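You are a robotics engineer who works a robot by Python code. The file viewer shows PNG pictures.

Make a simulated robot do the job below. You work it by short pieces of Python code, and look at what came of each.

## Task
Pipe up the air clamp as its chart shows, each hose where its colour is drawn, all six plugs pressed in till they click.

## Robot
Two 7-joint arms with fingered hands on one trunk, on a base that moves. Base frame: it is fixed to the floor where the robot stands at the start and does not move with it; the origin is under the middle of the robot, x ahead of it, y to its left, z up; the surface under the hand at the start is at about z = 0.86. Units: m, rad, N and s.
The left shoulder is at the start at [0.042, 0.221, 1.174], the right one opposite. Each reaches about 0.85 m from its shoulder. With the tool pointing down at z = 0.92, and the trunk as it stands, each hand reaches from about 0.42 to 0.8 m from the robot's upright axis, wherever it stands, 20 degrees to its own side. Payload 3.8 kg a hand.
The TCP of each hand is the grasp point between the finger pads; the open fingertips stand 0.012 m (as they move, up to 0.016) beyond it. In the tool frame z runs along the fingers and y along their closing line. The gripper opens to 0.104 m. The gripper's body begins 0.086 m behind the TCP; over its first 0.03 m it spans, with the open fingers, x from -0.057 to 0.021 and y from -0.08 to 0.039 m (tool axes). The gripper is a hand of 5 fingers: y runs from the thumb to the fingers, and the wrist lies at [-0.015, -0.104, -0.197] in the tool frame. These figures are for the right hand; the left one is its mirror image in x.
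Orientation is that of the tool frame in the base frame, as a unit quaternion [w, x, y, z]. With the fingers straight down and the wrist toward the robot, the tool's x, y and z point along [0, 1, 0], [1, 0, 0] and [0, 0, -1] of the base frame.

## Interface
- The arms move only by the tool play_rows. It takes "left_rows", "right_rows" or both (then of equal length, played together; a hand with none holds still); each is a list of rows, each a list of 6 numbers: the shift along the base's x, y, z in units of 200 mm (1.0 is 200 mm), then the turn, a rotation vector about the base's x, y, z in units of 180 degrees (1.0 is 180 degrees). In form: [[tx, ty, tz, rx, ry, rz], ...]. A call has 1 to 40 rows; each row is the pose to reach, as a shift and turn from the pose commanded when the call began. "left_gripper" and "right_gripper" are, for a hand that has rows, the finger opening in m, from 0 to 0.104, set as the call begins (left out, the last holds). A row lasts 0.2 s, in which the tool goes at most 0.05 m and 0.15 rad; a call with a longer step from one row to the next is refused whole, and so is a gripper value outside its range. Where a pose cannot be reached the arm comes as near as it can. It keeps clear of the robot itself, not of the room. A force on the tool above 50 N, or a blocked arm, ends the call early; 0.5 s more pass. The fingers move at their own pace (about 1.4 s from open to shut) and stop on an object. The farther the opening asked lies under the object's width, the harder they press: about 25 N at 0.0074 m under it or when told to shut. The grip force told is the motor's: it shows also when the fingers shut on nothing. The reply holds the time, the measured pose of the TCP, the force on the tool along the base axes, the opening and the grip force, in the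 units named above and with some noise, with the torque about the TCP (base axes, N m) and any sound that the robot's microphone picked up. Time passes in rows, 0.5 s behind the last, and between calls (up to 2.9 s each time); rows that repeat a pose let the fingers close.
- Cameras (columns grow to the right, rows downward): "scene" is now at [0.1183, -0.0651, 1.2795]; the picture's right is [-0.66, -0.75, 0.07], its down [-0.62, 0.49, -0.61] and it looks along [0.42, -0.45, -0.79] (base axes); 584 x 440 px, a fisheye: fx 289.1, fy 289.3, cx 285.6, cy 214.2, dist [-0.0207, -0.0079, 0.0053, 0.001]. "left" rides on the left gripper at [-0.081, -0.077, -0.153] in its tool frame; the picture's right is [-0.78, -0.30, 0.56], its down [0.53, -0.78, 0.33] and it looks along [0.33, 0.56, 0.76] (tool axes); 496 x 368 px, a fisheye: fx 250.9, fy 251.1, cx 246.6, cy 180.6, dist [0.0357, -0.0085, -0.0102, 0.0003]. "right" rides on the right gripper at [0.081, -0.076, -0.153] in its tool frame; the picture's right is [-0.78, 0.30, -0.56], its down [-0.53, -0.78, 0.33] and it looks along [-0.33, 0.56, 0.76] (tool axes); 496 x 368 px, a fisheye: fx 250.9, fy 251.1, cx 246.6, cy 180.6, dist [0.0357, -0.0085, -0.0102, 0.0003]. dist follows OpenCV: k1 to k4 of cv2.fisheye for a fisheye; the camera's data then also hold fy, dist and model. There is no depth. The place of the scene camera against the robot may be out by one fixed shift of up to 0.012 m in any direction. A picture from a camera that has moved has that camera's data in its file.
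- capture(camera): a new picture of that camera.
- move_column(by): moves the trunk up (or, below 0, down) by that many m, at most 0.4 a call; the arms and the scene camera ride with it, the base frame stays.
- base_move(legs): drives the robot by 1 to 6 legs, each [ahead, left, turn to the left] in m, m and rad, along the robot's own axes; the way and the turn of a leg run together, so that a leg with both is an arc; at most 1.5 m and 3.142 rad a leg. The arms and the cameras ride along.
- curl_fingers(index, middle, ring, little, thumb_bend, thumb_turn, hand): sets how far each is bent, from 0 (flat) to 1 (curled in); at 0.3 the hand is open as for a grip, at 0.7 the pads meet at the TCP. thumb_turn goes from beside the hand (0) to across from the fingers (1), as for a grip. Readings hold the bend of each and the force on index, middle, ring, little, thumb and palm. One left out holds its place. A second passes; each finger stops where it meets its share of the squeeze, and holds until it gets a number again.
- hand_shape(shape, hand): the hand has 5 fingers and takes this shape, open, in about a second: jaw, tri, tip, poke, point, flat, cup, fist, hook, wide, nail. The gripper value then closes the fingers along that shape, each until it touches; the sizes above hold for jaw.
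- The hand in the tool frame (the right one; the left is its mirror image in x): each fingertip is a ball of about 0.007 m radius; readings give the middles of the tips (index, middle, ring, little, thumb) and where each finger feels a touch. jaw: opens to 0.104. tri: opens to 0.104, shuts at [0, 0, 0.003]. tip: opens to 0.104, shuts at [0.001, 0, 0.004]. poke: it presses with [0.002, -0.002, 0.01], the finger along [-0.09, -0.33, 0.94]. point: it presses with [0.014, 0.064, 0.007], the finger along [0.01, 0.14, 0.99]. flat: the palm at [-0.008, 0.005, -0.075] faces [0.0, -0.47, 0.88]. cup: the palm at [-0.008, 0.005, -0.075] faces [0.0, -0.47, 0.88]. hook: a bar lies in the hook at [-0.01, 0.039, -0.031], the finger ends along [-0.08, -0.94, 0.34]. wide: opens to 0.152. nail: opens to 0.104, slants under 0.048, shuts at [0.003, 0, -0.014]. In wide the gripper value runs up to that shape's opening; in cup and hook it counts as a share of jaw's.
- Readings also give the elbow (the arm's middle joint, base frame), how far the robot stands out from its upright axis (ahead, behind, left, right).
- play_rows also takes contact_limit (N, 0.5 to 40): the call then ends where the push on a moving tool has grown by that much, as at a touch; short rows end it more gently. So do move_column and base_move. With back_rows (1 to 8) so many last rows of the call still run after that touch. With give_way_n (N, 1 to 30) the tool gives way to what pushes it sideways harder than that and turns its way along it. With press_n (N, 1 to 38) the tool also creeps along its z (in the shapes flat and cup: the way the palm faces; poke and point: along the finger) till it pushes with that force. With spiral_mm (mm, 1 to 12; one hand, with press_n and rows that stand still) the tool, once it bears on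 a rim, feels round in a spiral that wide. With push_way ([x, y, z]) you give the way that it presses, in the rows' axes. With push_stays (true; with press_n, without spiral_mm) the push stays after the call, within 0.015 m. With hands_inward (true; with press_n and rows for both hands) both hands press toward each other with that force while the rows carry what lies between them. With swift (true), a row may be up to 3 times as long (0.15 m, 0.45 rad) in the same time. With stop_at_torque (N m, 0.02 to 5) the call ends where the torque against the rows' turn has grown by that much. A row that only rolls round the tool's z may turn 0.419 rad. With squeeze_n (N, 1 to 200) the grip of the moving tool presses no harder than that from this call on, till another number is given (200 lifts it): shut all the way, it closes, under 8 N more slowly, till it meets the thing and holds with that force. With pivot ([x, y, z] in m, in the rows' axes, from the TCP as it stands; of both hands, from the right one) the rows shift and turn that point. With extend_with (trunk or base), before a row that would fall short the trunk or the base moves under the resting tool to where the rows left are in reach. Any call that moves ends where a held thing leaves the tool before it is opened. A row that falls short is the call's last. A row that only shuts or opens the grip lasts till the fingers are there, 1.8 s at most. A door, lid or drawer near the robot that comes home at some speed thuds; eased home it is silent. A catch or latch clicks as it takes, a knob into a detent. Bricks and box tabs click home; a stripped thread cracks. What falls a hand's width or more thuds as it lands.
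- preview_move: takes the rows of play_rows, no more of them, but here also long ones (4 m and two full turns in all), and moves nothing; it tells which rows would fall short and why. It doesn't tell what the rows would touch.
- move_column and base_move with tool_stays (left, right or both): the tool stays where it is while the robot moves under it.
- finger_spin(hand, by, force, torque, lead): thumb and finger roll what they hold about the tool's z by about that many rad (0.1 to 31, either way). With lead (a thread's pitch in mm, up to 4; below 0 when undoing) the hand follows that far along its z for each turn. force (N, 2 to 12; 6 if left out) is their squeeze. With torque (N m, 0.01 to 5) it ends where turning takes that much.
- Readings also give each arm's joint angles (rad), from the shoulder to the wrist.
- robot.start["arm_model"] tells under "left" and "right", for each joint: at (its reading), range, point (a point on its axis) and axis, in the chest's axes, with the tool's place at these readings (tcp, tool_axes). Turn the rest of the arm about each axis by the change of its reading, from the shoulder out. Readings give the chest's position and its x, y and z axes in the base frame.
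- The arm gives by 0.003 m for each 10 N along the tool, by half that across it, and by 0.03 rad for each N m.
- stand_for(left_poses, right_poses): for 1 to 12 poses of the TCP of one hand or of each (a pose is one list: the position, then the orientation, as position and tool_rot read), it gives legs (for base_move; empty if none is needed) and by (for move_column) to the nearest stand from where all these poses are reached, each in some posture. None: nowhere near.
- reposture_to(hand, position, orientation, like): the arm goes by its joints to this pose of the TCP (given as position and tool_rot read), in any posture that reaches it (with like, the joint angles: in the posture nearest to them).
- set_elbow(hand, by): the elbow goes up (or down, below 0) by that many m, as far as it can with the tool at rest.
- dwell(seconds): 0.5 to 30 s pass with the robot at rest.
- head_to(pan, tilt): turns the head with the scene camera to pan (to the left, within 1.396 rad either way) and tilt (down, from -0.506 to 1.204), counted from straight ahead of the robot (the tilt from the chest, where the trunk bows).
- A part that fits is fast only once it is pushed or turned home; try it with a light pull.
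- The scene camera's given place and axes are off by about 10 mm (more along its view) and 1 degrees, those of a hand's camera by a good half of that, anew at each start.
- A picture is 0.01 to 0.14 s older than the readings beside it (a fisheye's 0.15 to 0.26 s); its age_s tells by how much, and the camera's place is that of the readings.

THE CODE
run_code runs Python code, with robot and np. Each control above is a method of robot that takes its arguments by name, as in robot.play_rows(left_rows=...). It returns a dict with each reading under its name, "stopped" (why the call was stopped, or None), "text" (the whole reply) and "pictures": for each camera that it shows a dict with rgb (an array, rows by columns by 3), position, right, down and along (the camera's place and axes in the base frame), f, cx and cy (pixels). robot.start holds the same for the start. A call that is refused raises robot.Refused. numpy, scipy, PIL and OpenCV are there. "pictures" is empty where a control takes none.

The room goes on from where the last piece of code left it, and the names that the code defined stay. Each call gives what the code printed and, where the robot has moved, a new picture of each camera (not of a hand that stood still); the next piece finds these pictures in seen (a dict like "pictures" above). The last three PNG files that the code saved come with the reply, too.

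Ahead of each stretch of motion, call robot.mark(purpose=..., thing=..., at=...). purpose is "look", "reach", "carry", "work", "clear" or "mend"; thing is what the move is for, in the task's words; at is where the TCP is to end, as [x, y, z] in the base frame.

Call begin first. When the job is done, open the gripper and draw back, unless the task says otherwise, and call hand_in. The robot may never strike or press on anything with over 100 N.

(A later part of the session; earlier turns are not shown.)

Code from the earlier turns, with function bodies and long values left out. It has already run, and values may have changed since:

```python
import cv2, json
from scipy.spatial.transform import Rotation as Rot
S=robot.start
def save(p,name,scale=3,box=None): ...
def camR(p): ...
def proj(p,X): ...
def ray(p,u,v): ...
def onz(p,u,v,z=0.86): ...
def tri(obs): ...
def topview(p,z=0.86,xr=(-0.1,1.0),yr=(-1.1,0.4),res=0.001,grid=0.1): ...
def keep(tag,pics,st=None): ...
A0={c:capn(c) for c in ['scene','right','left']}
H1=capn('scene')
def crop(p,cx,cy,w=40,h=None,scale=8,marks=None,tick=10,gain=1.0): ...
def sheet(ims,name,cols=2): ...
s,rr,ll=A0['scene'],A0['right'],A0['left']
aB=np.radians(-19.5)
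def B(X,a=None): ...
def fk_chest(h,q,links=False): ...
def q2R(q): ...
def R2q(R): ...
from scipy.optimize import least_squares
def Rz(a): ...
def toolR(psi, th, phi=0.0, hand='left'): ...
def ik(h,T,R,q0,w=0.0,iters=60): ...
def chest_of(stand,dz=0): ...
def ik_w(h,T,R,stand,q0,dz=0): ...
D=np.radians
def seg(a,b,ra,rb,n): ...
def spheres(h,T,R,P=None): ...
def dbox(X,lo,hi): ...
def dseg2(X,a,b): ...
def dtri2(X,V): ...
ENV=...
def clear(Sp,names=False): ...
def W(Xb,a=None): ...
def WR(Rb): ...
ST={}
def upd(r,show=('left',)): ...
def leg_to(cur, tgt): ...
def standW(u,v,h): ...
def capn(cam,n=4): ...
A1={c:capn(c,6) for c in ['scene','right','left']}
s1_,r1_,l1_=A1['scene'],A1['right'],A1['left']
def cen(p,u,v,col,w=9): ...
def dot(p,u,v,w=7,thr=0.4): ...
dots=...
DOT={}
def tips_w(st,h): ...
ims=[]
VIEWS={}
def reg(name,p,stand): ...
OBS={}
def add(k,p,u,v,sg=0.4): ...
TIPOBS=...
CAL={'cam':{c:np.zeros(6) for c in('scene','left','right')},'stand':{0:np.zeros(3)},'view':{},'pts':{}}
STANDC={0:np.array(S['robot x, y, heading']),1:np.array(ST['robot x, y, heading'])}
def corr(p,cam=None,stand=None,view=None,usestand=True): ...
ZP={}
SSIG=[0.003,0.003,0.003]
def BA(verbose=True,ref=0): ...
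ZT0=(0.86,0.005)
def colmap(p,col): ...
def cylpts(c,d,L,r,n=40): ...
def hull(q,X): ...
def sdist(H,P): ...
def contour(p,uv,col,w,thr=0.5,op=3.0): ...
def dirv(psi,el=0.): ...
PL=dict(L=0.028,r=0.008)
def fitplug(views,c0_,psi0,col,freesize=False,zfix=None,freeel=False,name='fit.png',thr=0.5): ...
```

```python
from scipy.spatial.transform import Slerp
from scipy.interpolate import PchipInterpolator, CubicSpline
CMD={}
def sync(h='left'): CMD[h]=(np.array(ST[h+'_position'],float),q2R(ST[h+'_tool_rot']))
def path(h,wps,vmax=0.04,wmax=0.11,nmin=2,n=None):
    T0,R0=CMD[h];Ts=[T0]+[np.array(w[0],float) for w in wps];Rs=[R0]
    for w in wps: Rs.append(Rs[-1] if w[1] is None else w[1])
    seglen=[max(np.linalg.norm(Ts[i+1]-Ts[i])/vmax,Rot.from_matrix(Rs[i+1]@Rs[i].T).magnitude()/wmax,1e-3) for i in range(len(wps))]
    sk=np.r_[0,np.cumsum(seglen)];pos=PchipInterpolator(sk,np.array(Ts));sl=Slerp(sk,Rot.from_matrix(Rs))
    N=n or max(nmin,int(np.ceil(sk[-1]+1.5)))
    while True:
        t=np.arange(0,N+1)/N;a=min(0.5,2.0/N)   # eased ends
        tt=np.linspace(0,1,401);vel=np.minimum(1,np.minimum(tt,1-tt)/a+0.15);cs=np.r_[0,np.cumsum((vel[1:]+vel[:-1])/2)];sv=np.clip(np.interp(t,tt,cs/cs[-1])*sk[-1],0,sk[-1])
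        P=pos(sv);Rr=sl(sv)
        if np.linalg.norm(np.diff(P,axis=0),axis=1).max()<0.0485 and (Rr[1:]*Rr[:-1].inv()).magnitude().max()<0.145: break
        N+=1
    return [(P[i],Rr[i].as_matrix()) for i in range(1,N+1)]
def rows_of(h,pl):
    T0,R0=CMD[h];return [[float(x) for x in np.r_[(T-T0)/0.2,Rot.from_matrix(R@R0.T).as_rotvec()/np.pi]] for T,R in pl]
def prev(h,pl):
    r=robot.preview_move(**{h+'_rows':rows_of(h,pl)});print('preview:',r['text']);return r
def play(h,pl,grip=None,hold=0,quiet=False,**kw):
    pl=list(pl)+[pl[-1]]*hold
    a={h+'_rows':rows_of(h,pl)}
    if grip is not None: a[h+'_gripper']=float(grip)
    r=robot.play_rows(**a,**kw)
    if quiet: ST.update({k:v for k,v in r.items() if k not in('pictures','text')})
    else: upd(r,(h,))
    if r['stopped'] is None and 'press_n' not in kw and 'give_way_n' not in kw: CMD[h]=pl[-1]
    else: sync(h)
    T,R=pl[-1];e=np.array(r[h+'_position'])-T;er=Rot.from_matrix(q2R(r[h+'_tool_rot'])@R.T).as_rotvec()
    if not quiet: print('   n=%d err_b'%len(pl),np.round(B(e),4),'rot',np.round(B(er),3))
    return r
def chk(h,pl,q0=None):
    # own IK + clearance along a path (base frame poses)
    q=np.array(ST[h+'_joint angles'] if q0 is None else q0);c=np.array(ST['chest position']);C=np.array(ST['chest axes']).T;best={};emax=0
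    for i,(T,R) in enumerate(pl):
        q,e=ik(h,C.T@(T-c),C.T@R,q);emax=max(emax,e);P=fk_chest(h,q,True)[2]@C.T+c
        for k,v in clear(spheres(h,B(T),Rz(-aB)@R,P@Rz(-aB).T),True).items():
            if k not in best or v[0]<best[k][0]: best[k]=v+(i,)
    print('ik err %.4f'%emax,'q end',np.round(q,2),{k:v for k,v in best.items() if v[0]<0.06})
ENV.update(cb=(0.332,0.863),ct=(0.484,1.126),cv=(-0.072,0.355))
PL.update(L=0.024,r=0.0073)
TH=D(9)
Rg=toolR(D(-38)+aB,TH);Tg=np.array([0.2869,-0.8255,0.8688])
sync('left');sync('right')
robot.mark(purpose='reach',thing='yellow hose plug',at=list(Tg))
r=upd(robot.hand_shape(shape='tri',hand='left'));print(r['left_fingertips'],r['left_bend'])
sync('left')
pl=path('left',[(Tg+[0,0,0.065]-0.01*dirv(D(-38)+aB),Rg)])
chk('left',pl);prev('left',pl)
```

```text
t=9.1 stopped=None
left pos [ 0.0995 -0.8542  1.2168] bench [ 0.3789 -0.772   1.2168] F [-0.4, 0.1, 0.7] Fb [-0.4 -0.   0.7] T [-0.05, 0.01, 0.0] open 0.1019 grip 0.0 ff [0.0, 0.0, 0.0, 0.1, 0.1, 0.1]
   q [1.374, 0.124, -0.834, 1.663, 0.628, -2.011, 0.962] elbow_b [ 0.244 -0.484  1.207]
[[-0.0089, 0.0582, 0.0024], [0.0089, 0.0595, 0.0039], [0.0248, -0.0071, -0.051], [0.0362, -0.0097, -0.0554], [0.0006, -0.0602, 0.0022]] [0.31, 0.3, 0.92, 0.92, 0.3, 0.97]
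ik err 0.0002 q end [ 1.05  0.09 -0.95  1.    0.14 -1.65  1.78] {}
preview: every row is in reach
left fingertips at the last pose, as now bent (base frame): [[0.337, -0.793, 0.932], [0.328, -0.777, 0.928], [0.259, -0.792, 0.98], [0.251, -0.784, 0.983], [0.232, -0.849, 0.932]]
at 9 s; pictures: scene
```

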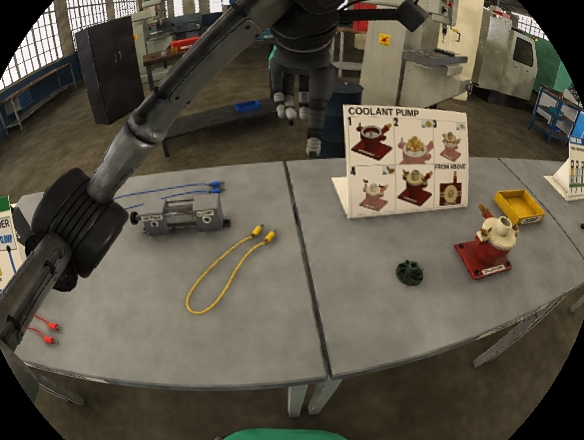

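```python
r=play('left',pl,grip=0.03);print(r['left_fingertips'],r['left_bend'])
NV=[0]
def shot(cam,tag=None,n=3):
    p=capn(cam,n);NV[0]+=1;return reg((tag or 'V%d'%NV[0])+cam,p,STAND)
STAND=1
L2=shot('left','V2');S2=shot('scene','V2')
q=corr(L2);uv=proj(q,tips_w(L2['st'],'left'));print(uv,proj(q,Tg))
sheet([crop(L2,270,225,70,55,8,marks=list(uv)+[tuple(proj(q,Tg))+((255,0,0),)],tick=20)],'a.png',1)
c=proj(corr(S2),np.array(r['left_position']))
sheet([crop(S2,c[0],c[1]-30,80,75,6,tick=20,gain=1.3)],'b.png',1)
```

```text
t=12.0 stopped=None
left pos [ 0.2826 -0.8169  0.9316] bench [ 0.5391 -0.6757  0.9316] F [0.3, -0.4, 0.6] Fb [ 0.4 -0.3  0.6] T [0.01, 0.02, -0.01] open 0.0302 grip 0.0 ff [0.0, 0.0, 0.0, 0.0, 0.0, 0.0]
   q [1.127, 0.133, -1.108, 1.002, 0.298, -1.635, 1.857] elbow_b [ 0.221 -0.478  1.128]
{"left joints allow a turn about the tool's z of": [2.618, -0.349]}
   n=12 err_b [ 0.001   0.0005 -0.0022] rot [ 0.001 -0.     0.005]
[[-0.0093, 0.0219, 0.0045], [0.0079, 0.0217, 0.0042], [0.0238, -0.0072, -0.0551], [0.0372, -0.0078, -0.06], [-0.0004, -0.0226, 0.0028]] [0.58, 0.59, 0.95, 0.96, 0.58, 1.0]
[[246.2826 200.8177]
 [230.0877 211.2065]
 [167.4233 239.1416]
 [149.3871 246.9063]
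 [253.4595 255.738 ]] [279.0924 241.0682]
at 12 s; pictures: scene, left, a.png, b.png
```

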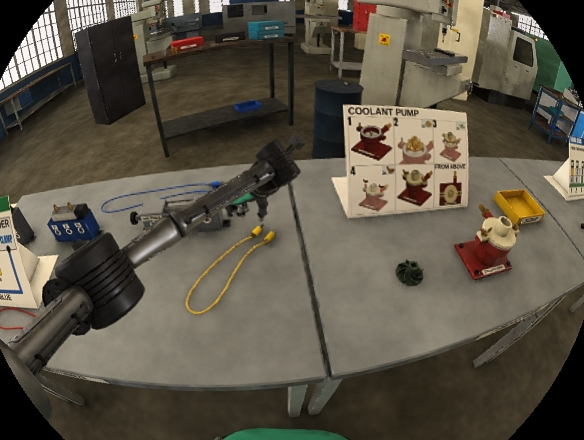

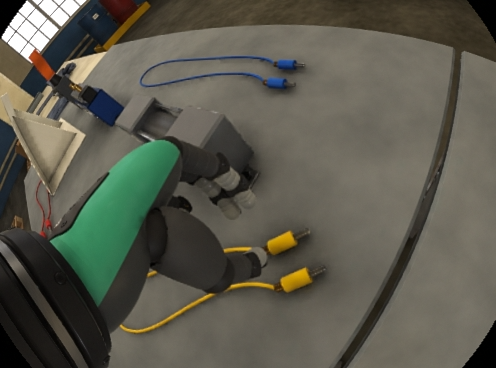

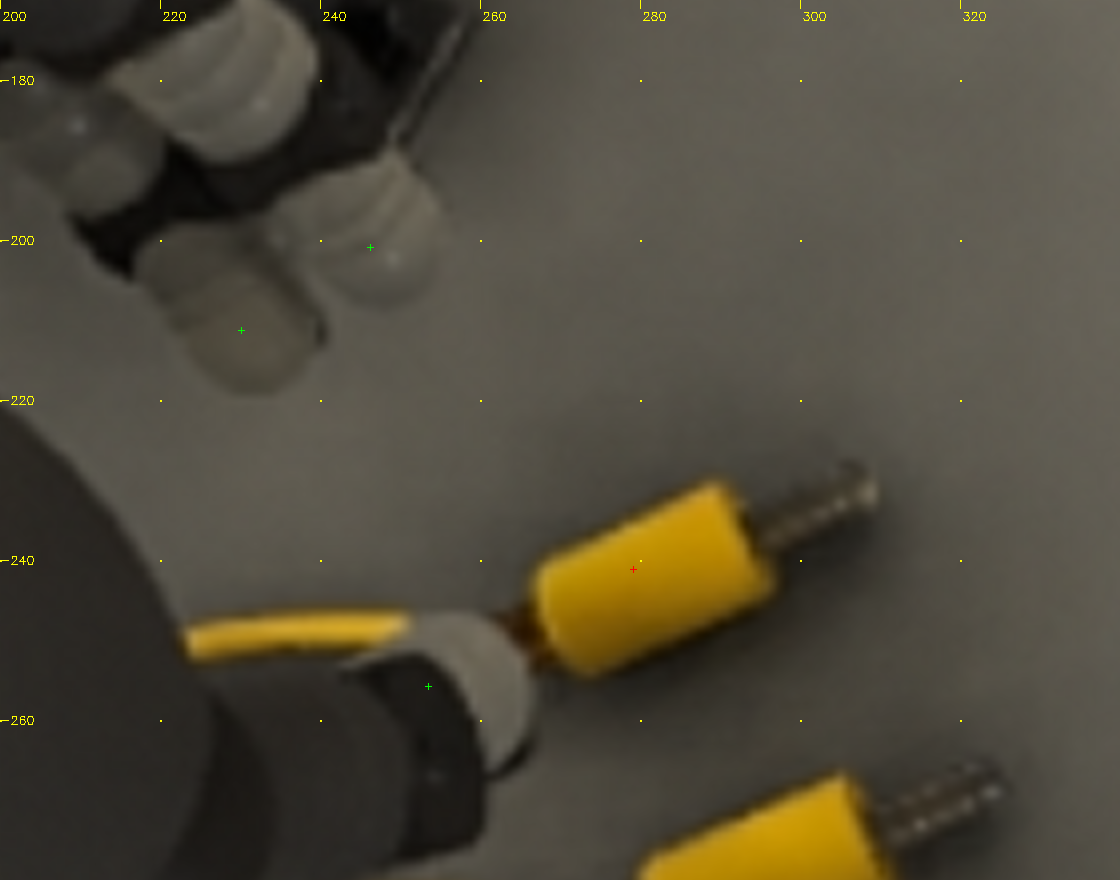

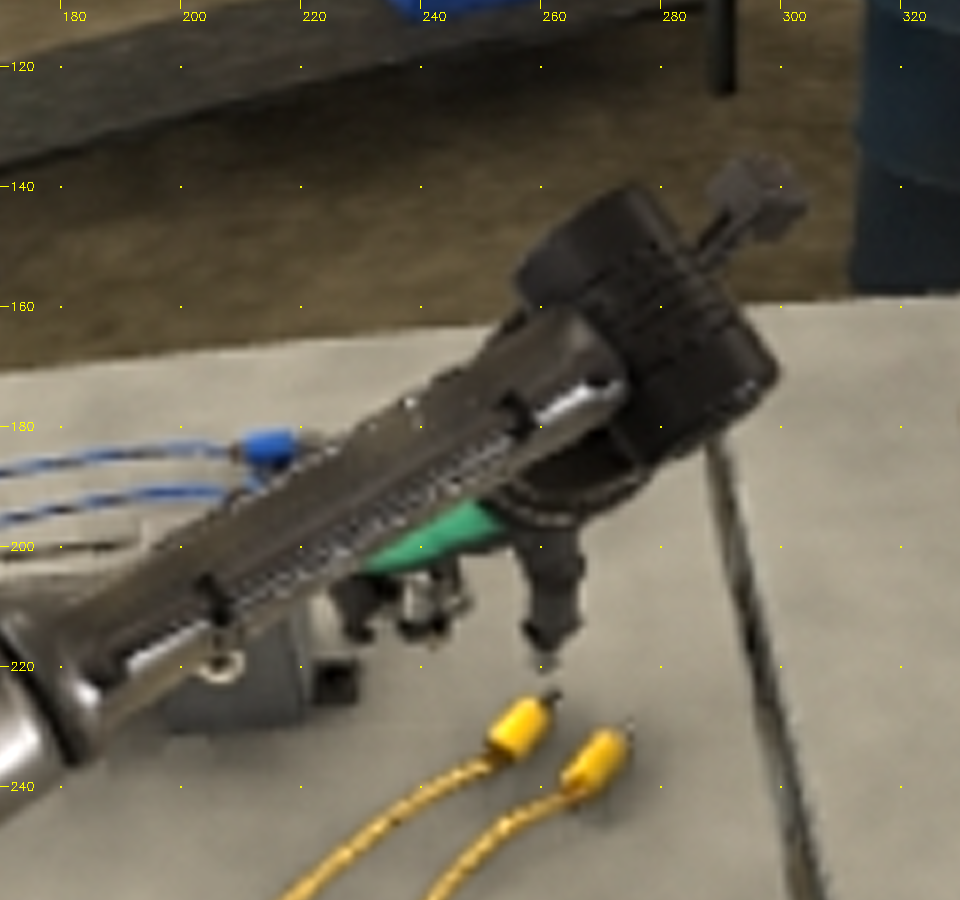

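```python
sheet([crop(L2,65,130,65,75,6,tick=20,gain=1.2),crop(S2,55,250,55,60,7,tick=20,gain=1.2)],'a.png',2)
q=corr(L2);qs=corr(S2)
sheet([crop(L2,283,75,30,22,10,marks=[proj(q,CAL['pts'][k]) for k in('b1','b2')]),crop(L2,295,262,35,35,8,marks=[proj(q,CAL['pts'][k]) for k in('y1','y2')]),crop(S2,72,228,28,25,11,marks=[proj(qs,CAL['pts'][k]) for k in'PAB']),crop(L2,150,110,45,25,7)],'b.png',2)
print(proj(q,CAL['pts']['chTR']),proj(q,CAL['pts']['chBR']),proj(qs,CAL['pts']['chBR']),proj(qs,CAL['pts']['chTR']))
```

```text
[-1.577  96.3858] [ 50.1747 195.7014] [ 37.9308 308.9748] [  7.3367 195.6631]
at 12 s; pictures: a.png, b.png
```

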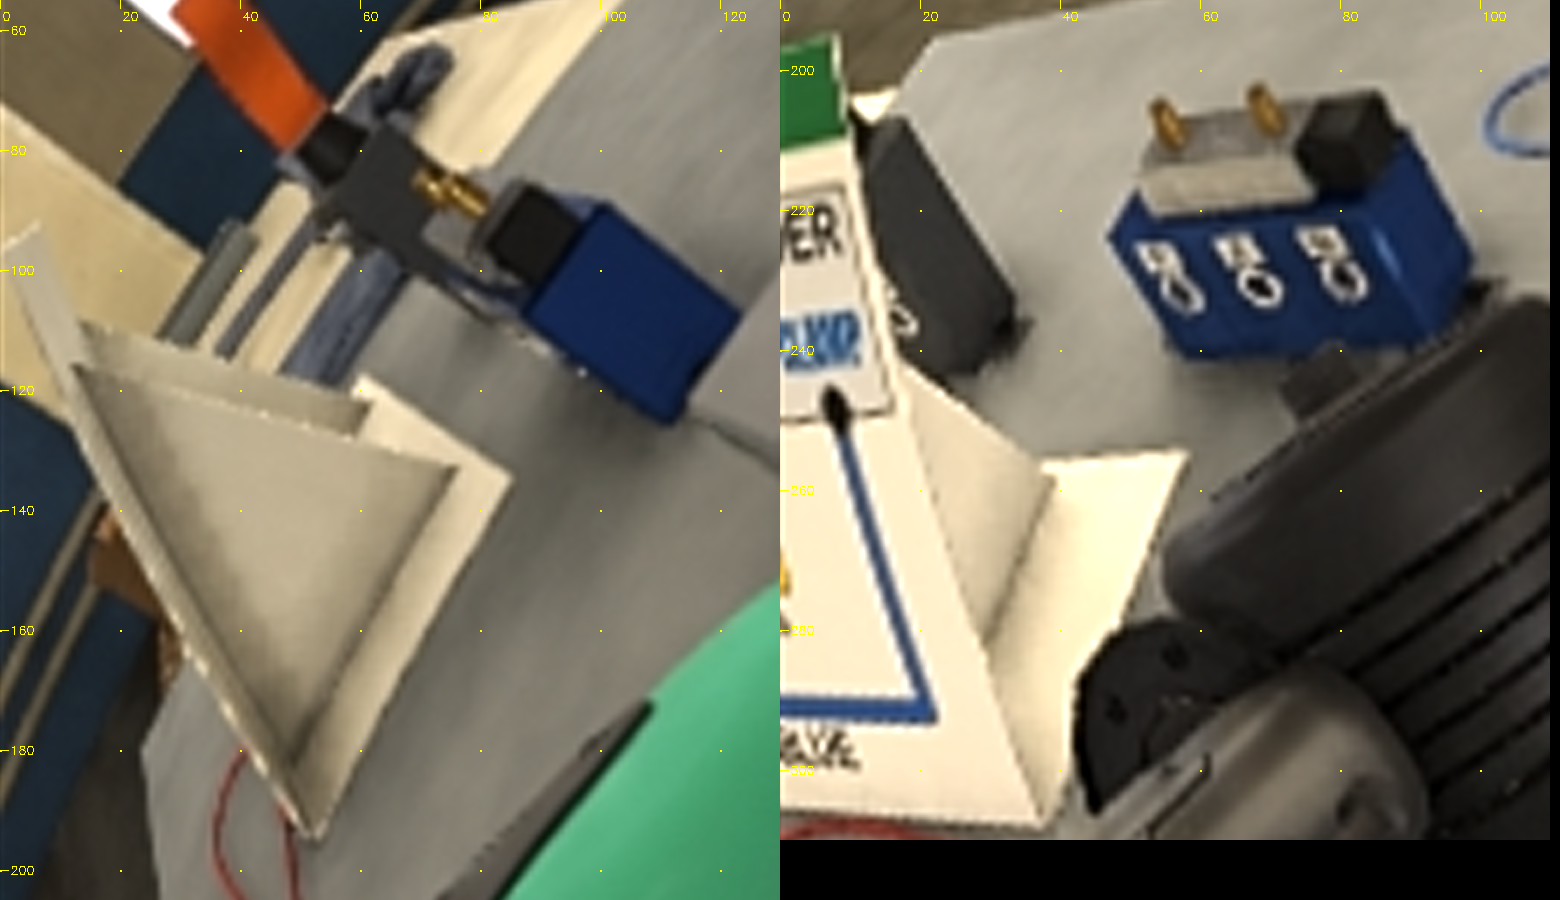

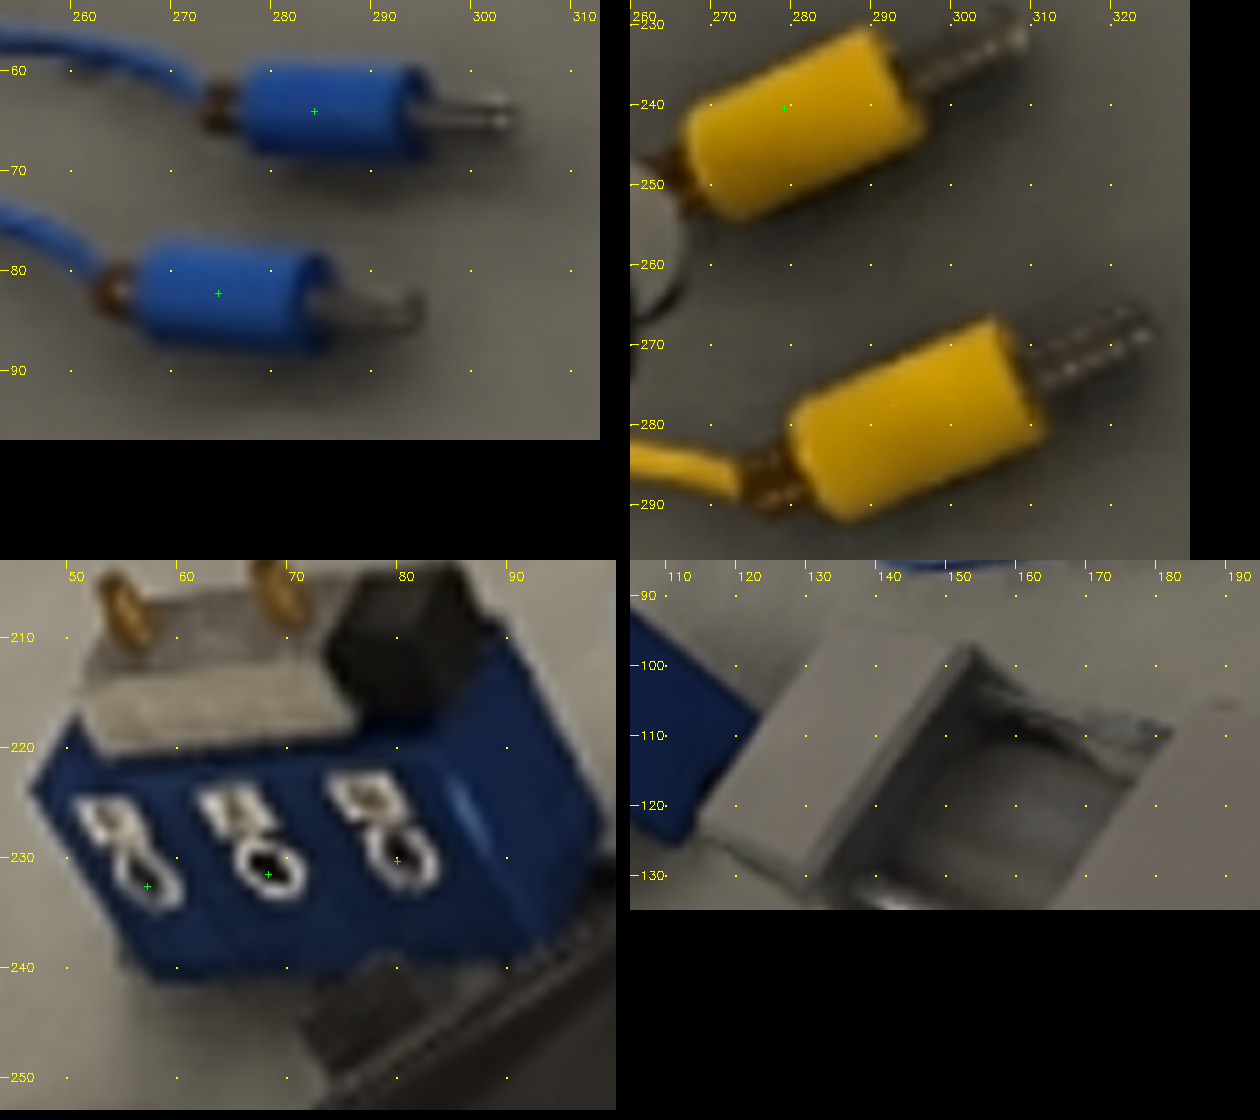

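```python
def plugcen(p,k,col,psi):
    # centre pixel of a cylinder fitted in a single view (depth held by the table height)
    x=fitplug([p],CAL['pts'][k],psi,col,zfix=CAL['pts'][k][2],name=None);return proj(corr(p),x[:3]),x
for k,col,ps in[('y1','y',-57),('y2','y',-57),('b1','b',-88),('b2','b',-88)]:
    uv,x=plugcen(L2,k,col,D(ps));print(k,uv);add(k,L2,uv[0],uv[1],0.4)
for k,u,v in[('P',57.5,231.7),('A',68.4,230.9),('B',80.5,229.7),('chBR',37.5,308.3),('chTR',7.6,194.8),('dCL',7.5,248.5),('cBL',346.2,217.8),('imp',412,265)]:
    if k not in('cBL','imp'): add(k,S2,u,v,0.5)
add('chBR',L2,52,195,1.0)
add('foot',L2,85.3,134.7,0.6);add('foot',S2,58,254.5,0.6);add('foot',rr,114.8,151,0.6)
add('gus',L2,76.3,132.7,0.8);add('gus',S2,39.3,257.5,1.0)
add('OUT',ll,317.5,188.5,0.6);add('OUT',S2,16.8,235.7,0.8)
add('regBRb',ll,340.5,191.5,0.8);add('regBRb',S2,26,243,1.5)
add('regBR',ll,315.5,134.3,0.6);add('regBR',rr,118.7,41.4,0.8);add('regBR',S2,17,207,0.8)
for k in('y1','y2','r1','r2','b1','b2'): ZP[k]=(0.0073,0.0006)
ZP['foot']=(0.002,0.002);ZP['regBRb']=(0,0.002)
TIPOBS+=[('V2left','left',0,248,201.3,0.8),('V2left','left',1,231.3,211.7,0.8),('V2left','left',4,257,256,1.5)]
BA(1)
for k in['P','A','B','REL','CL','OUT','foot','gus','regBRb','regBR','chTR','chBR','y1','y2','b1','b2']: print(k,CAL['pts'][k],'bench',B(CAL['pts'][k]),CAL['sd'][k])
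def onv(p,u,v,vv):
    q=corr(p);o=B(q['position']);d=B(ray(q,u,v));return o+d*(vv-o[1])/d[1]
gv=B(CAL['pts']['gus'])[1]
print('gusset top',onv(L2,12,116,gv),'far gusset foot',B(onz(corr(L2),61.5,122.5,0.863)),'chart TL',onv(L2,6.5,94,0.355))
print('gauge',onv(L2,52.5,95.5,0.15),onv(L2,52,89,0.15),onv(L2,56,96,0.15))
fy1=fitplug([L2,l1_,s1_],CAL['pts']['y1'],D(-57),'y',True,name='a.png')
```

```text
plug [ 0.286  -0.8274  0.8688] bench [ 0.5458 -0.6845  0.8688] psi_b -40.2 el 0.0 L 0.0240 r 0.0071 cost 2.4
y1 [280.7143 242.2056]
plug [ 0.2529 -0.8483  0.8689] bench [ 0.5215 -0.7152  0.8689] psi_b -37.9 el 0.0 L 0.0240 r 0.0073 cost 1.3
y2 [295.0578 279.6195]
plug [ 0.5375 -0.7926  0.8691] bench [ 0.7713 -0.5677  0.8691] psi_b -86.6 el 0.0 L 0.0240 r 0.0068 cost 5.4
b1 [285.159   63.6072]
plug [ 0.5001 -0.7828  0.869 ] bench [ 0.7327 -0.571   0.869 ] psi_b -87.8 el 0.0 L 0.0240 r 0.0070 cost 6.0
b2 [275.1396  82.111 ]
A0scene rms 0.38 [('chBR', [1.4, -0.0])]
cost 48.5 zt 0.8617 +- 0.0012
scene [ 0.0113 -0.0099  0.0024  0.0121  0.0028  0.0108] sd [0.001  0.001  0.0009 0.0019 0.0019 0.0017]
left [ 0.0002 -0.0037 -0.0005 -0.0106 -0.0008 -0.0074] sd [0.0006 0.0007 0.001  0.0027 0.0021 0.0022]
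right [ 0.0056 -0.0012 -0.0001 -0.0001 -0.0054  0.0041] sd [0.0007 0.0007 0.0011 0.0023 0.0023 0.0017]
{1: array([ 0.0003, -0.0005, -0.0021]), 0: array([0., 0., 0.])}
P [ 0.5233 -0.2578  0.9035] bench [ 0.5793 -0.0683  0.9035] [0.0014 0.001  0.0022]
A [ 0.5052 -0.3043  0.9041] bench [ 0.5778 -0.1182  0.9041] [0.0013 0.0009 0.0019]
B [ 0.4875 -0.351   0.9044] bench [ 0.5767 -0.1682  0.9044] [0.0017 0.0011 0.0021]
REL [ 0.3977 -0.5813  0.9057] bench [ 0.5689 -0.4152  0.9057] [0.0016 0.0016 0.002 ]
CL [ 0.3483 -0.7155  0.9033] bench [ 0.5672 -0.5581  0.9033] [0.0019 0.0018 0.0019]
OUT [ 0.603  -0.0523  0.9029] bench [0.5859 0.152  0.9029] [0.0027 0.0015 0.0046]
foot [ 0.4722 -0.2411  0.8621] bench [ 0.5256 -0.0696  0.8621] [0.0017 0.0015 0.002 ]
gus [ 0.4896 -0.1599  0.8629] bench [0.5149 0.0127 0.8629] [0.0041 0.0062 0.0038]
regBRb [ 0.593  -0.081   0.8622] bench [0.586  0.1216 0.8622] [0.002  0.0017 0.0023]
regBR [ 0.6402 -0.0998  0.9841] bench [0.6368 0.1196 0.9841] [0.0028 0.0012 0.0034]
chTR [ 0.432  -0.2275  1.1245] bench [ 0.4832 -0.0703  1.1245] [0.0011 0.0007 0.0012]
chBR [ 0.2891 -0.1792  0.8636] bench [ 0.3323 -0.0725  0.8636] [0.0009 0.0008 0.0016]
y1 [ 0.2864 -0.8256  0.8691] bench [ 0.5455 -0.6827  0.8691] [0.0016 0.0016 0.0013]
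y2 [ 0.2534 -0.8464  0.869 ] bench [ 0.5214 -0.7132  0.869 ] [0.0016 0.0017 0.0013]
b1 [ 0.5363 -0.791   0.8693] bench [ 0.7696 -0.5666  0.8693] [0.002  0.0016 0.0014]
b2 [ 0.499  -0.7814  0.8694] bench [ 0.7313 -0.57    0.8694] [0.0019 0.0016 0.0014]
gusset top [0.4532 0.0127 1.0616] far gusset foot [0.5072 0.2629 0.863 ] chart TL [0.4715 0.355  1.116 ]
gauge [0.5665 0.15   0.9702] [0.5824 0.15   0.9849] [0.572  0.15   0.9587]
plug [ 0.2862 -0.8258  0.8696] bench [ 0.5454 -0.6829  0.8696] psi_b -39.6 el -0.0 L 0.0238 r 0.0068 cost 7.9
at 12 s; pictures: a.png
```

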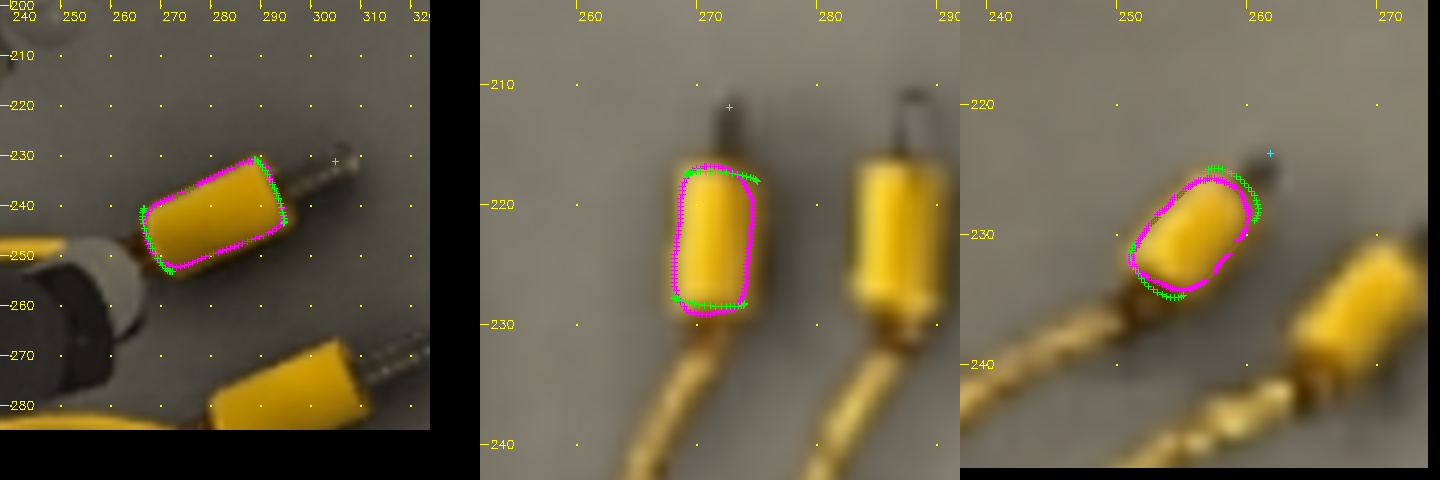

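```python
def colmap(p,col):
    im=np.asarray(p['rgb']).astype(np.float32);R,G,Bc=im[...,0],im[...,1],im[...,2]
    m={'y':np.minimum(R,G*1.25)-Bc,'r':R-np.maximum(G,Bc),'b':Bc-R}[col]
    return 200*m/(im.max(2)+35)
fy1=fitplug([L2],CAL['pts']['y1'],D(-57),'y',True,zfix=0.8692,name='a.png')
fy2=fitplug([L2],CAL['pts']['y2'],D(-57),'y',True,zfix=0.8692,name=None)
fb=fitplug([L2],CAL['pts']['b2'],D(-107),'b',True,zfix=0.8692,name='b.png')
for u,v in[(309,231),(325,267.5)]: print('stem tip',onz(corr(L2),u,v,0.8692))
print(np.linalg.norm(onz(corr(L2),309,231,0.8692)-fy1[:3]),np.linalg.norm(onz(corr(L2),325,267.5,0.8692)-fy2[:3]))
t=onz(corr(L2),308.6,230,0.8692)-fy1[:3];print(np.degrees(np.arctan2(t[1],t[0])-aB))
```

```text
plug [ 0.2857 -0.8262  0.8692] bench [ 0.5451 -0.6835  0.8692] psi_b -39.1 el 0.0 L 0.0262 r 0.0081 cost 2.4
plug [ 0.2529 -0.8467  0.8692] bench [ 0.5211 -0.7137  0.8692] psi_b -38.3 el 0.0 L 0.0267 r 0.0082 cost 2.7
plug [ 0.4986 -0.782   0.8692] bench [ 0.7311 -0.5707  0.8692] psi_b -86.8 el -0.0 L 0.0213 r 0.0076 cost 1.2
stem tip [ 0.3001 -0.8517  0.8692]
stem tip [ 0.2682 -0.872   0.8692]
0.029277276702083854 0.029525156105048685
-38.89454008549079
at 12 s; pictures: a.png, b.png
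```

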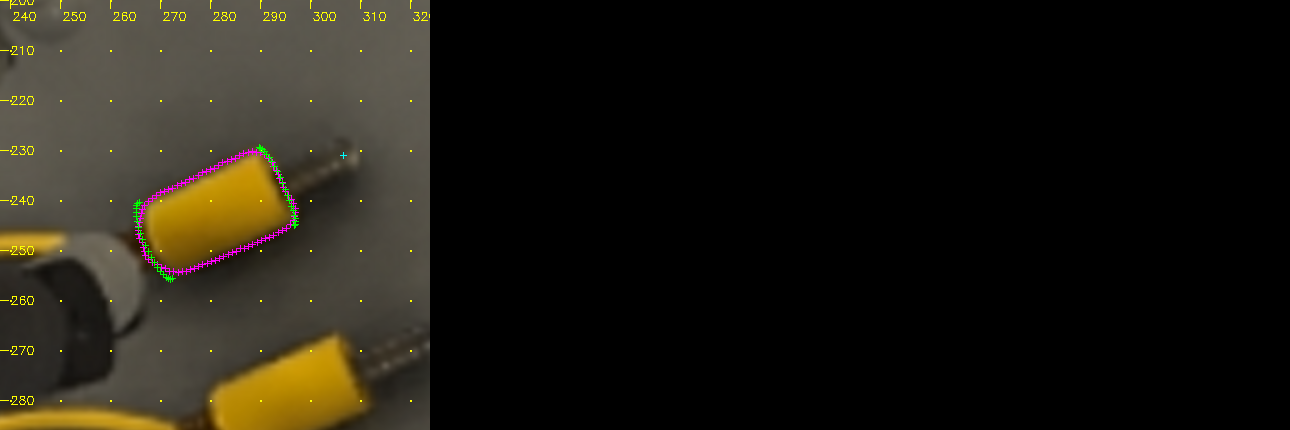

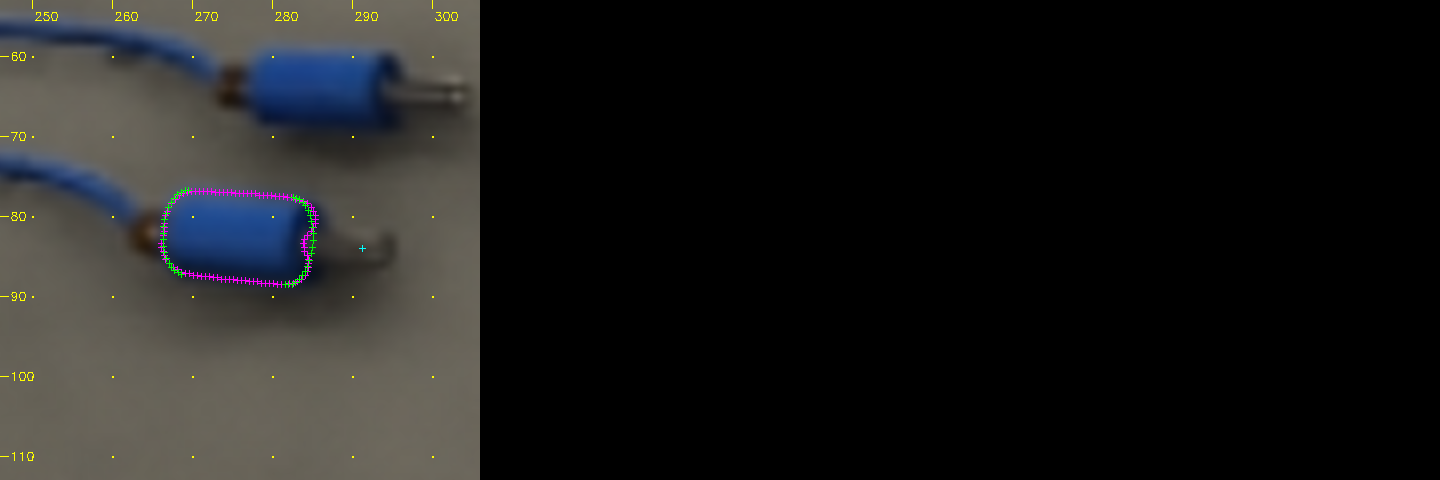

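```python
PL.update(L=0.025,r=0.0078,tip=0.0295)
AHEAD=0.0055
psi=D(-38.8)+aB;cpl=np.array([0.2857,-0.8262,0.8692]);Rg=toolR(psi,TH)
Tg=cpl-AHEAD*dirv(psi)+0.0004*Rg[:,1];Tg[2]=0.874
sync()
r=play('left',path('left',[(Tg+[0,0,0.025],Rg),(Tg+[0,0,0.008],Rg)],vmax=0.02),grip=0.027)
e=np.array(r['left_position'])-(Tg+[0,0,0.008]);sync()
r=play('left',path('left',[(Tg+[0,0,-0.003],Rg)],n=4),contact_limit=2.5)
print(r['left_fingertips']);print(tips_w(ST,'left'))
L3=shot('left','V3')
sheet([crop(L3,250,230,55,45,9,tick=20,gain=1.3)],'a.png',1)
```

```text
t=13.3 stopped=None
left pos [ 0.2807 -0.8216  0.8836] bench [ 0.5389 -0.6808  0.8836] F [-1.1, 0.0, 0.5] Fb [-1.  -0.4  0.5] T [-0.02, -0.02, 0.01] open 0.0271 grip 0.0 ff [0.0, 0.0, 0.0, 0.1, 0.0, 0.1]
   q [1.093, 0.082, -1.162, 0.864, 0.288, -1.499, 1.883] elbow_b [ 0.213 -0.496  1.124]
{"left joints allow a turn about the tool's z of": [1.571, -0.349]}
   n=4 err_b [-0.0022 -0.0011  0.0016] rot [ 0.    -0.003 -0.006]
t=14.8 stopped=stopped in row 4 (left hand): the force on the tool changed by as much as was asked; the commanded pose now lies on the row's line, as far along as the tool got
left pos [ 0.2857 -0.8202  0.8736] bench [ 0.5431 -0.6778  0.8736] F [-0.1, -0.5, 1.0] Fb [ 0.1 -0.5  1. ] T [-0.02, 0.0, 0.04] open 0.0270 grip 0.1 ff [0.0, 1.3, 0.0, 0.1, 0.0, 0.0]
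   q [1.091, 0.061, -1.161, 0.806, 0.281, -1.463, 1.88] elbow_b [ 0.21  -0.502  1.125]
{'left_touch': [None, [0.0135, 0.0182, 0.012], None, None, None], "left joints allow a turn about the tool's z of": [1.571, -0.175], 'stopped in row 4 (left hand)': "the force on the tool changed by as much as was asked; the commanded pose now lies on the row's line, as far along as the tool got"}
   n=4 err_b [0.002  0.0019 0.0026] rot [0.001 0.001 0.001]
[[-0.0095, 0.0208, 0.004], [0.0087, 0.0198, 0.0033], [0.0249, -0.0077, -0.0558], [0.037, -0.0081, -0.0616], [0.0002, -0.021, 0.0028]]
[[ 0.3087 -0.8178  0.8711]
 [ 0.2983 -0.8029  0.869 ]
 [ 0.2616 -0.796   0.9249]
 [ 0.2545 -0.7853  0.9287]
 [ 0.268  -0.8315  0.8708]]
at 15 s; pictures: scene, left, a.png
```

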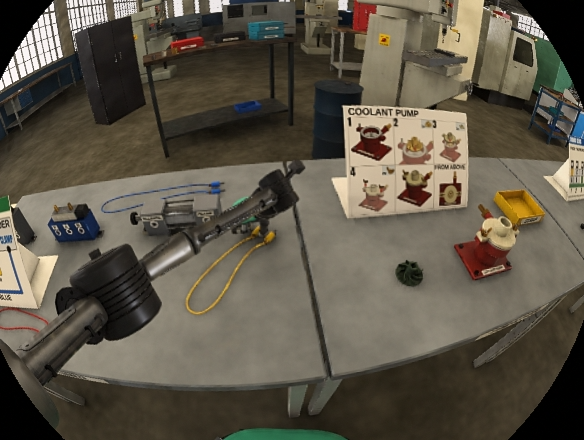

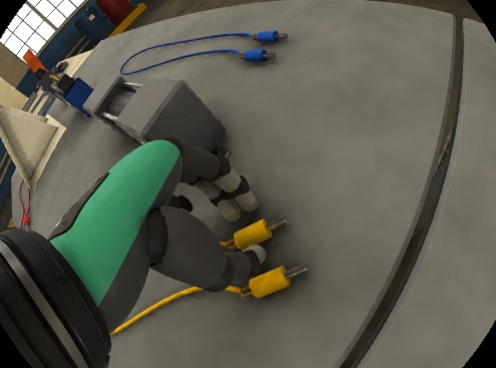

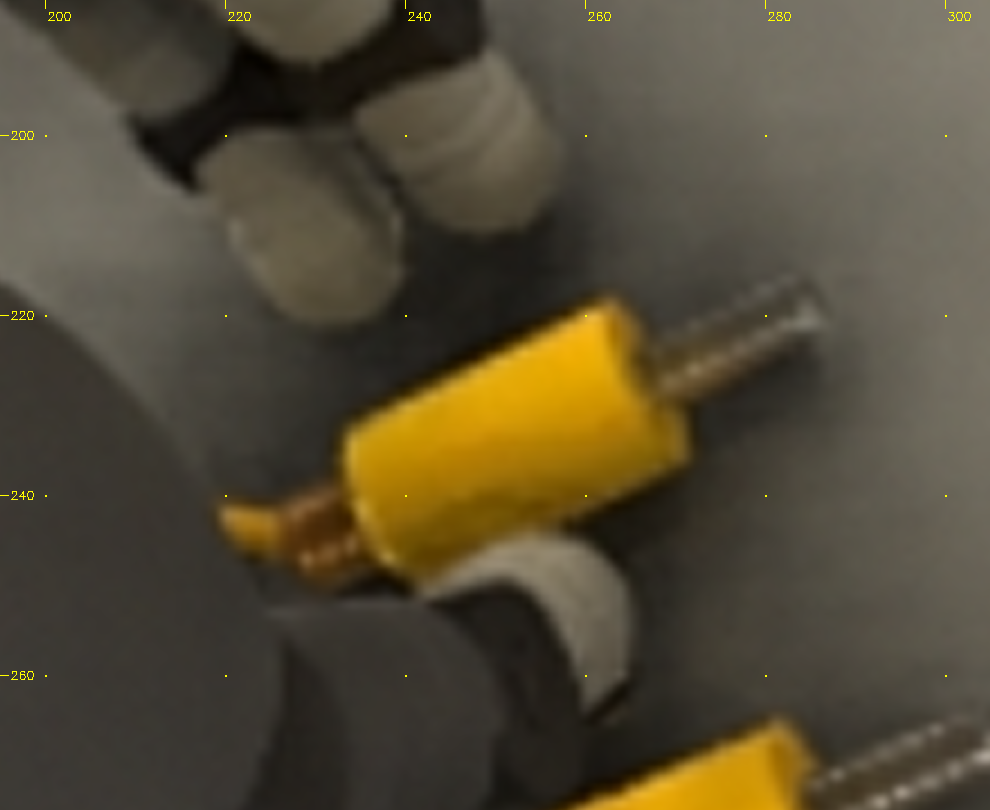

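```python
x=fitplug([L3],cpl,psi,'y',True,zfix=0.869,name='b.png')
T,R=np.array(ST['left_position']),q2R(ST['left_tool_rot']);print('plug in tool',R.T@(x[:3]-T))
sync()
r=play('left',path('left',[(T-0.0025*Rg[:,1]+[0,0,0.0003],Rg)],n=2),grip=0.0,hold=3,squeeze_n=7)
print(r['left_fingertips'],r.get('left_touch'))
L4=shot('left','V4')
sheet([crop(L4,250,230,55,45,9,tick=20,gain=1.3)],'a.png',1)
```

```text
plug [ 0.2836 -0.8261  0.869 ] bench [ 0.5431 -0.6841  0.869 ] psi_b -40.7 el 0.0 L 0.0261 r 0.0079 cost 3.8
plug in tool [-0.0032 -0.005   0.0052]
t=16.3 stopped=None
left pos [ 0.2834 -0.8231  0.8748] bench [ 0.5419 -0.6813  0.8748] F [1.0, 0.3, 1.6] Fb [0.8 0.6 1.6] T [0.0, 0.02, -0.04] open 0.0107 grip 6.9 ff [3.0, 3.6, 0.0, 0.0, 5.5, 0.1]
   q [1.091, 0.054, -1.161, 0.803, 0.279, -1.466, 1.881] elbow_b [ 0.209 -0.505  1.122]
{'left_mean force': [0.17, -0.01, 1.1], 'left_touch': [[-0.0082, 0.0064, 0.0056], [0.0099, 0.007, 0.0067], None, None, [0.0004, -0.0078, 0.0044]], 'right_mean force': [0.02, -0.13, 0.11], "left joints allow a turn about the tool's z of": [1.571, -0.175]}
   n=5 err_b [ 0.0004 -0.0016  0.0009] rot [0.001 0.003 0.001]
[[-0.0087, 0.0107, 0.0045], [0.0082, 0.0114, 0.0038], [0.0246, -0.0081, -0.0597], [0.0367, -0.0071, -0.0663], [0.0003, -0.0135, 0.0025]] [[-0.0082, 0.0064, 0.0056], [0.0099, 0.007, 0.0067], None, None, [0.0004, -0.0078, 0.0044]]
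at 16 s; pictures: scene, left, b.png, a.png
```

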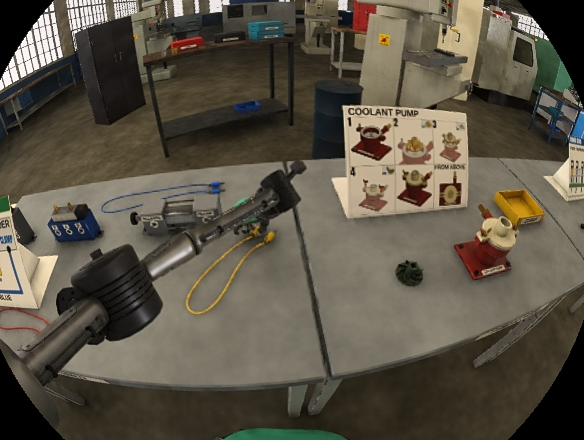

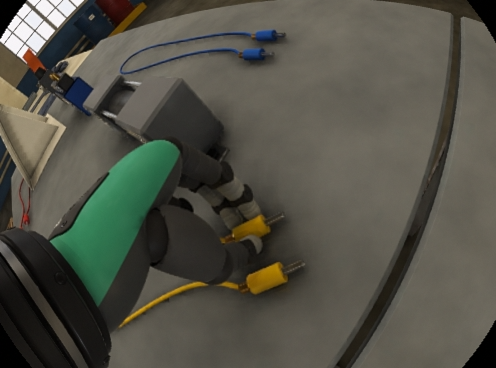

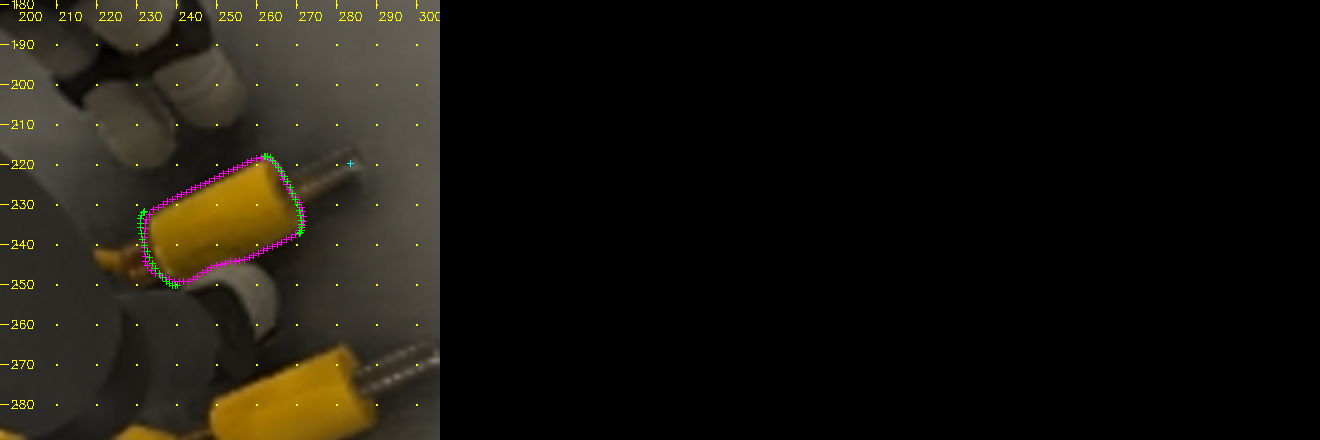

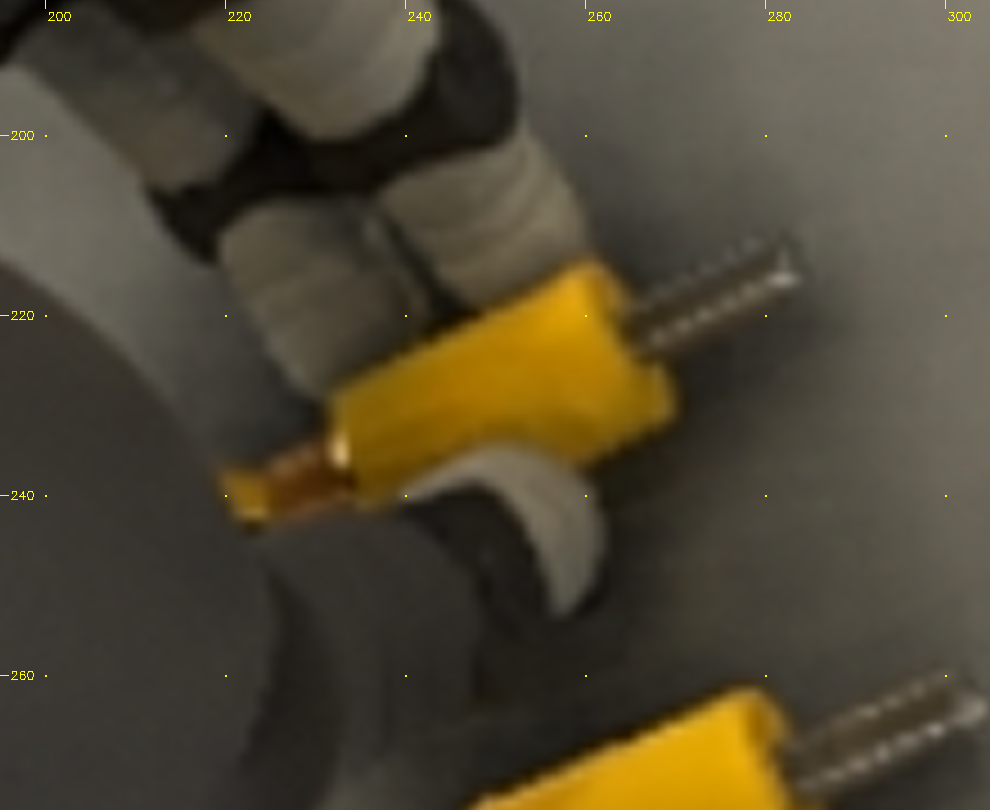

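```python
def TB(u,v,z): return W([u,v,z])
Rin=toolR(aB,TH)
T0=CMD['left'][0]
pl=[CMD['left']]+path('left',[(T0+[0,0,0.025],Rg),(TB(0.49,-0.62,0.935),toolR(aB+D(-33),TH)),(TB(0.455,-0.42,0.94),toolR(aB+D(-15),TH)),(TB(0.455,-0.20,0.925),Rin)],vmax=0.035)
chk('left',pl)
tail=[(TB(0.5,-0.168,0.91),Rin),(TB(0.565,-0.168,0.91),Rin)]
prev('left',pl+tail);chk('left',pl+tail)
```

```text
ik err 0.0003 q end [ 0.65  1.18 -0.75  1.52  0.61 -1.6   2.05] {'table': (0.003, 7, 0)}
preview: every row is in reach
left fingertips at the last pose, as now bent (base frame): [[0.489, -0.34, 0.907], [0.472, -0.333, 0.905], [0.442, -0.342, 0.965], [0.431, -0.338, 0.97], [0.472, -0.359, 0.907]]
ik err 0.0003 q end [ 1.06  0.74 -0.82  0.67  0.39 -1.35  1.72] {'valve': (-0.001, 10, 19), 'table': (0.003, 7, 0)}
at 16 s; pictures: scene
```

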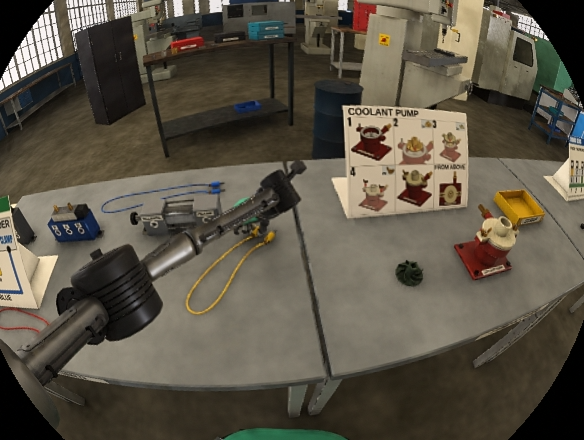

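```python
robot.mark(purpose='carry',thing='yellow hose plug to valve port B',at=list(TB(0.562,-0.168,0.91)))
r=play('left',pl,grip=0.0,squeeze_n=20)
print(r['left_fingertips'])
L5=shot('left','V5');S5=shot('scene','V5')
q=corr(L5);qs=corr(S5);c=proj(qs,np.array(r['left_position']))
sheet([crop(L5,280,200,85,65,8,tick=20,gain=1.3,marks=[proj(q,CAL['pts'][k]) for k in'PAB'])],'a.png',1)
sheet([crop(S5,c[0],c[1]-20,60,60,8,tick=20,gain=1.3,marks=[proj(qs,CAL['pts'][k]) for k in'PAB']+[c])],'b.png',1)
```

```text
t=20.4 stopped=None
left pos [ 0.3617 -0.3405  0.9225] bench [ 0.4546 -0.2002  0.9225] F [0.0, -0.7, -0.1] Fb [ 0.2 -0.7 -0.1] T [-0.01, 0.0, -0.02] open 0.0073 grip 19.9 ff [7.5, 9.0, 0.0, 0.1, 16.8, 0.0]
   q [0.644, 1.161, -0.735, 1.501, 0.593, -1.593, 2.037] elbow_b [ 0.097 -0.209  1.161]
{'left_touch': [[-0.0093, 0.0051, 0.0055], [0.0091, 0.0059, 0.004], None, None, [0.0011, -0.0083, 0.0041]], "left joints allow a turn about the tool's z of": [1.396, -1.396]}
   n=18 err_b [-0.0004 -0.0002 -0.0025] rot [-0.001  0.002 -0.007]
[[-0.0089, 0.0089, 0.0037], [0.0087, 0.0114, 0.0038], [0.0253, -0.0037, -0.0665], [0.0364, -0.0056, -0.0699], [0.001, -0.013, 0.0025]]
at 20 s; pictures: scene, left, a.png, b.png
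```

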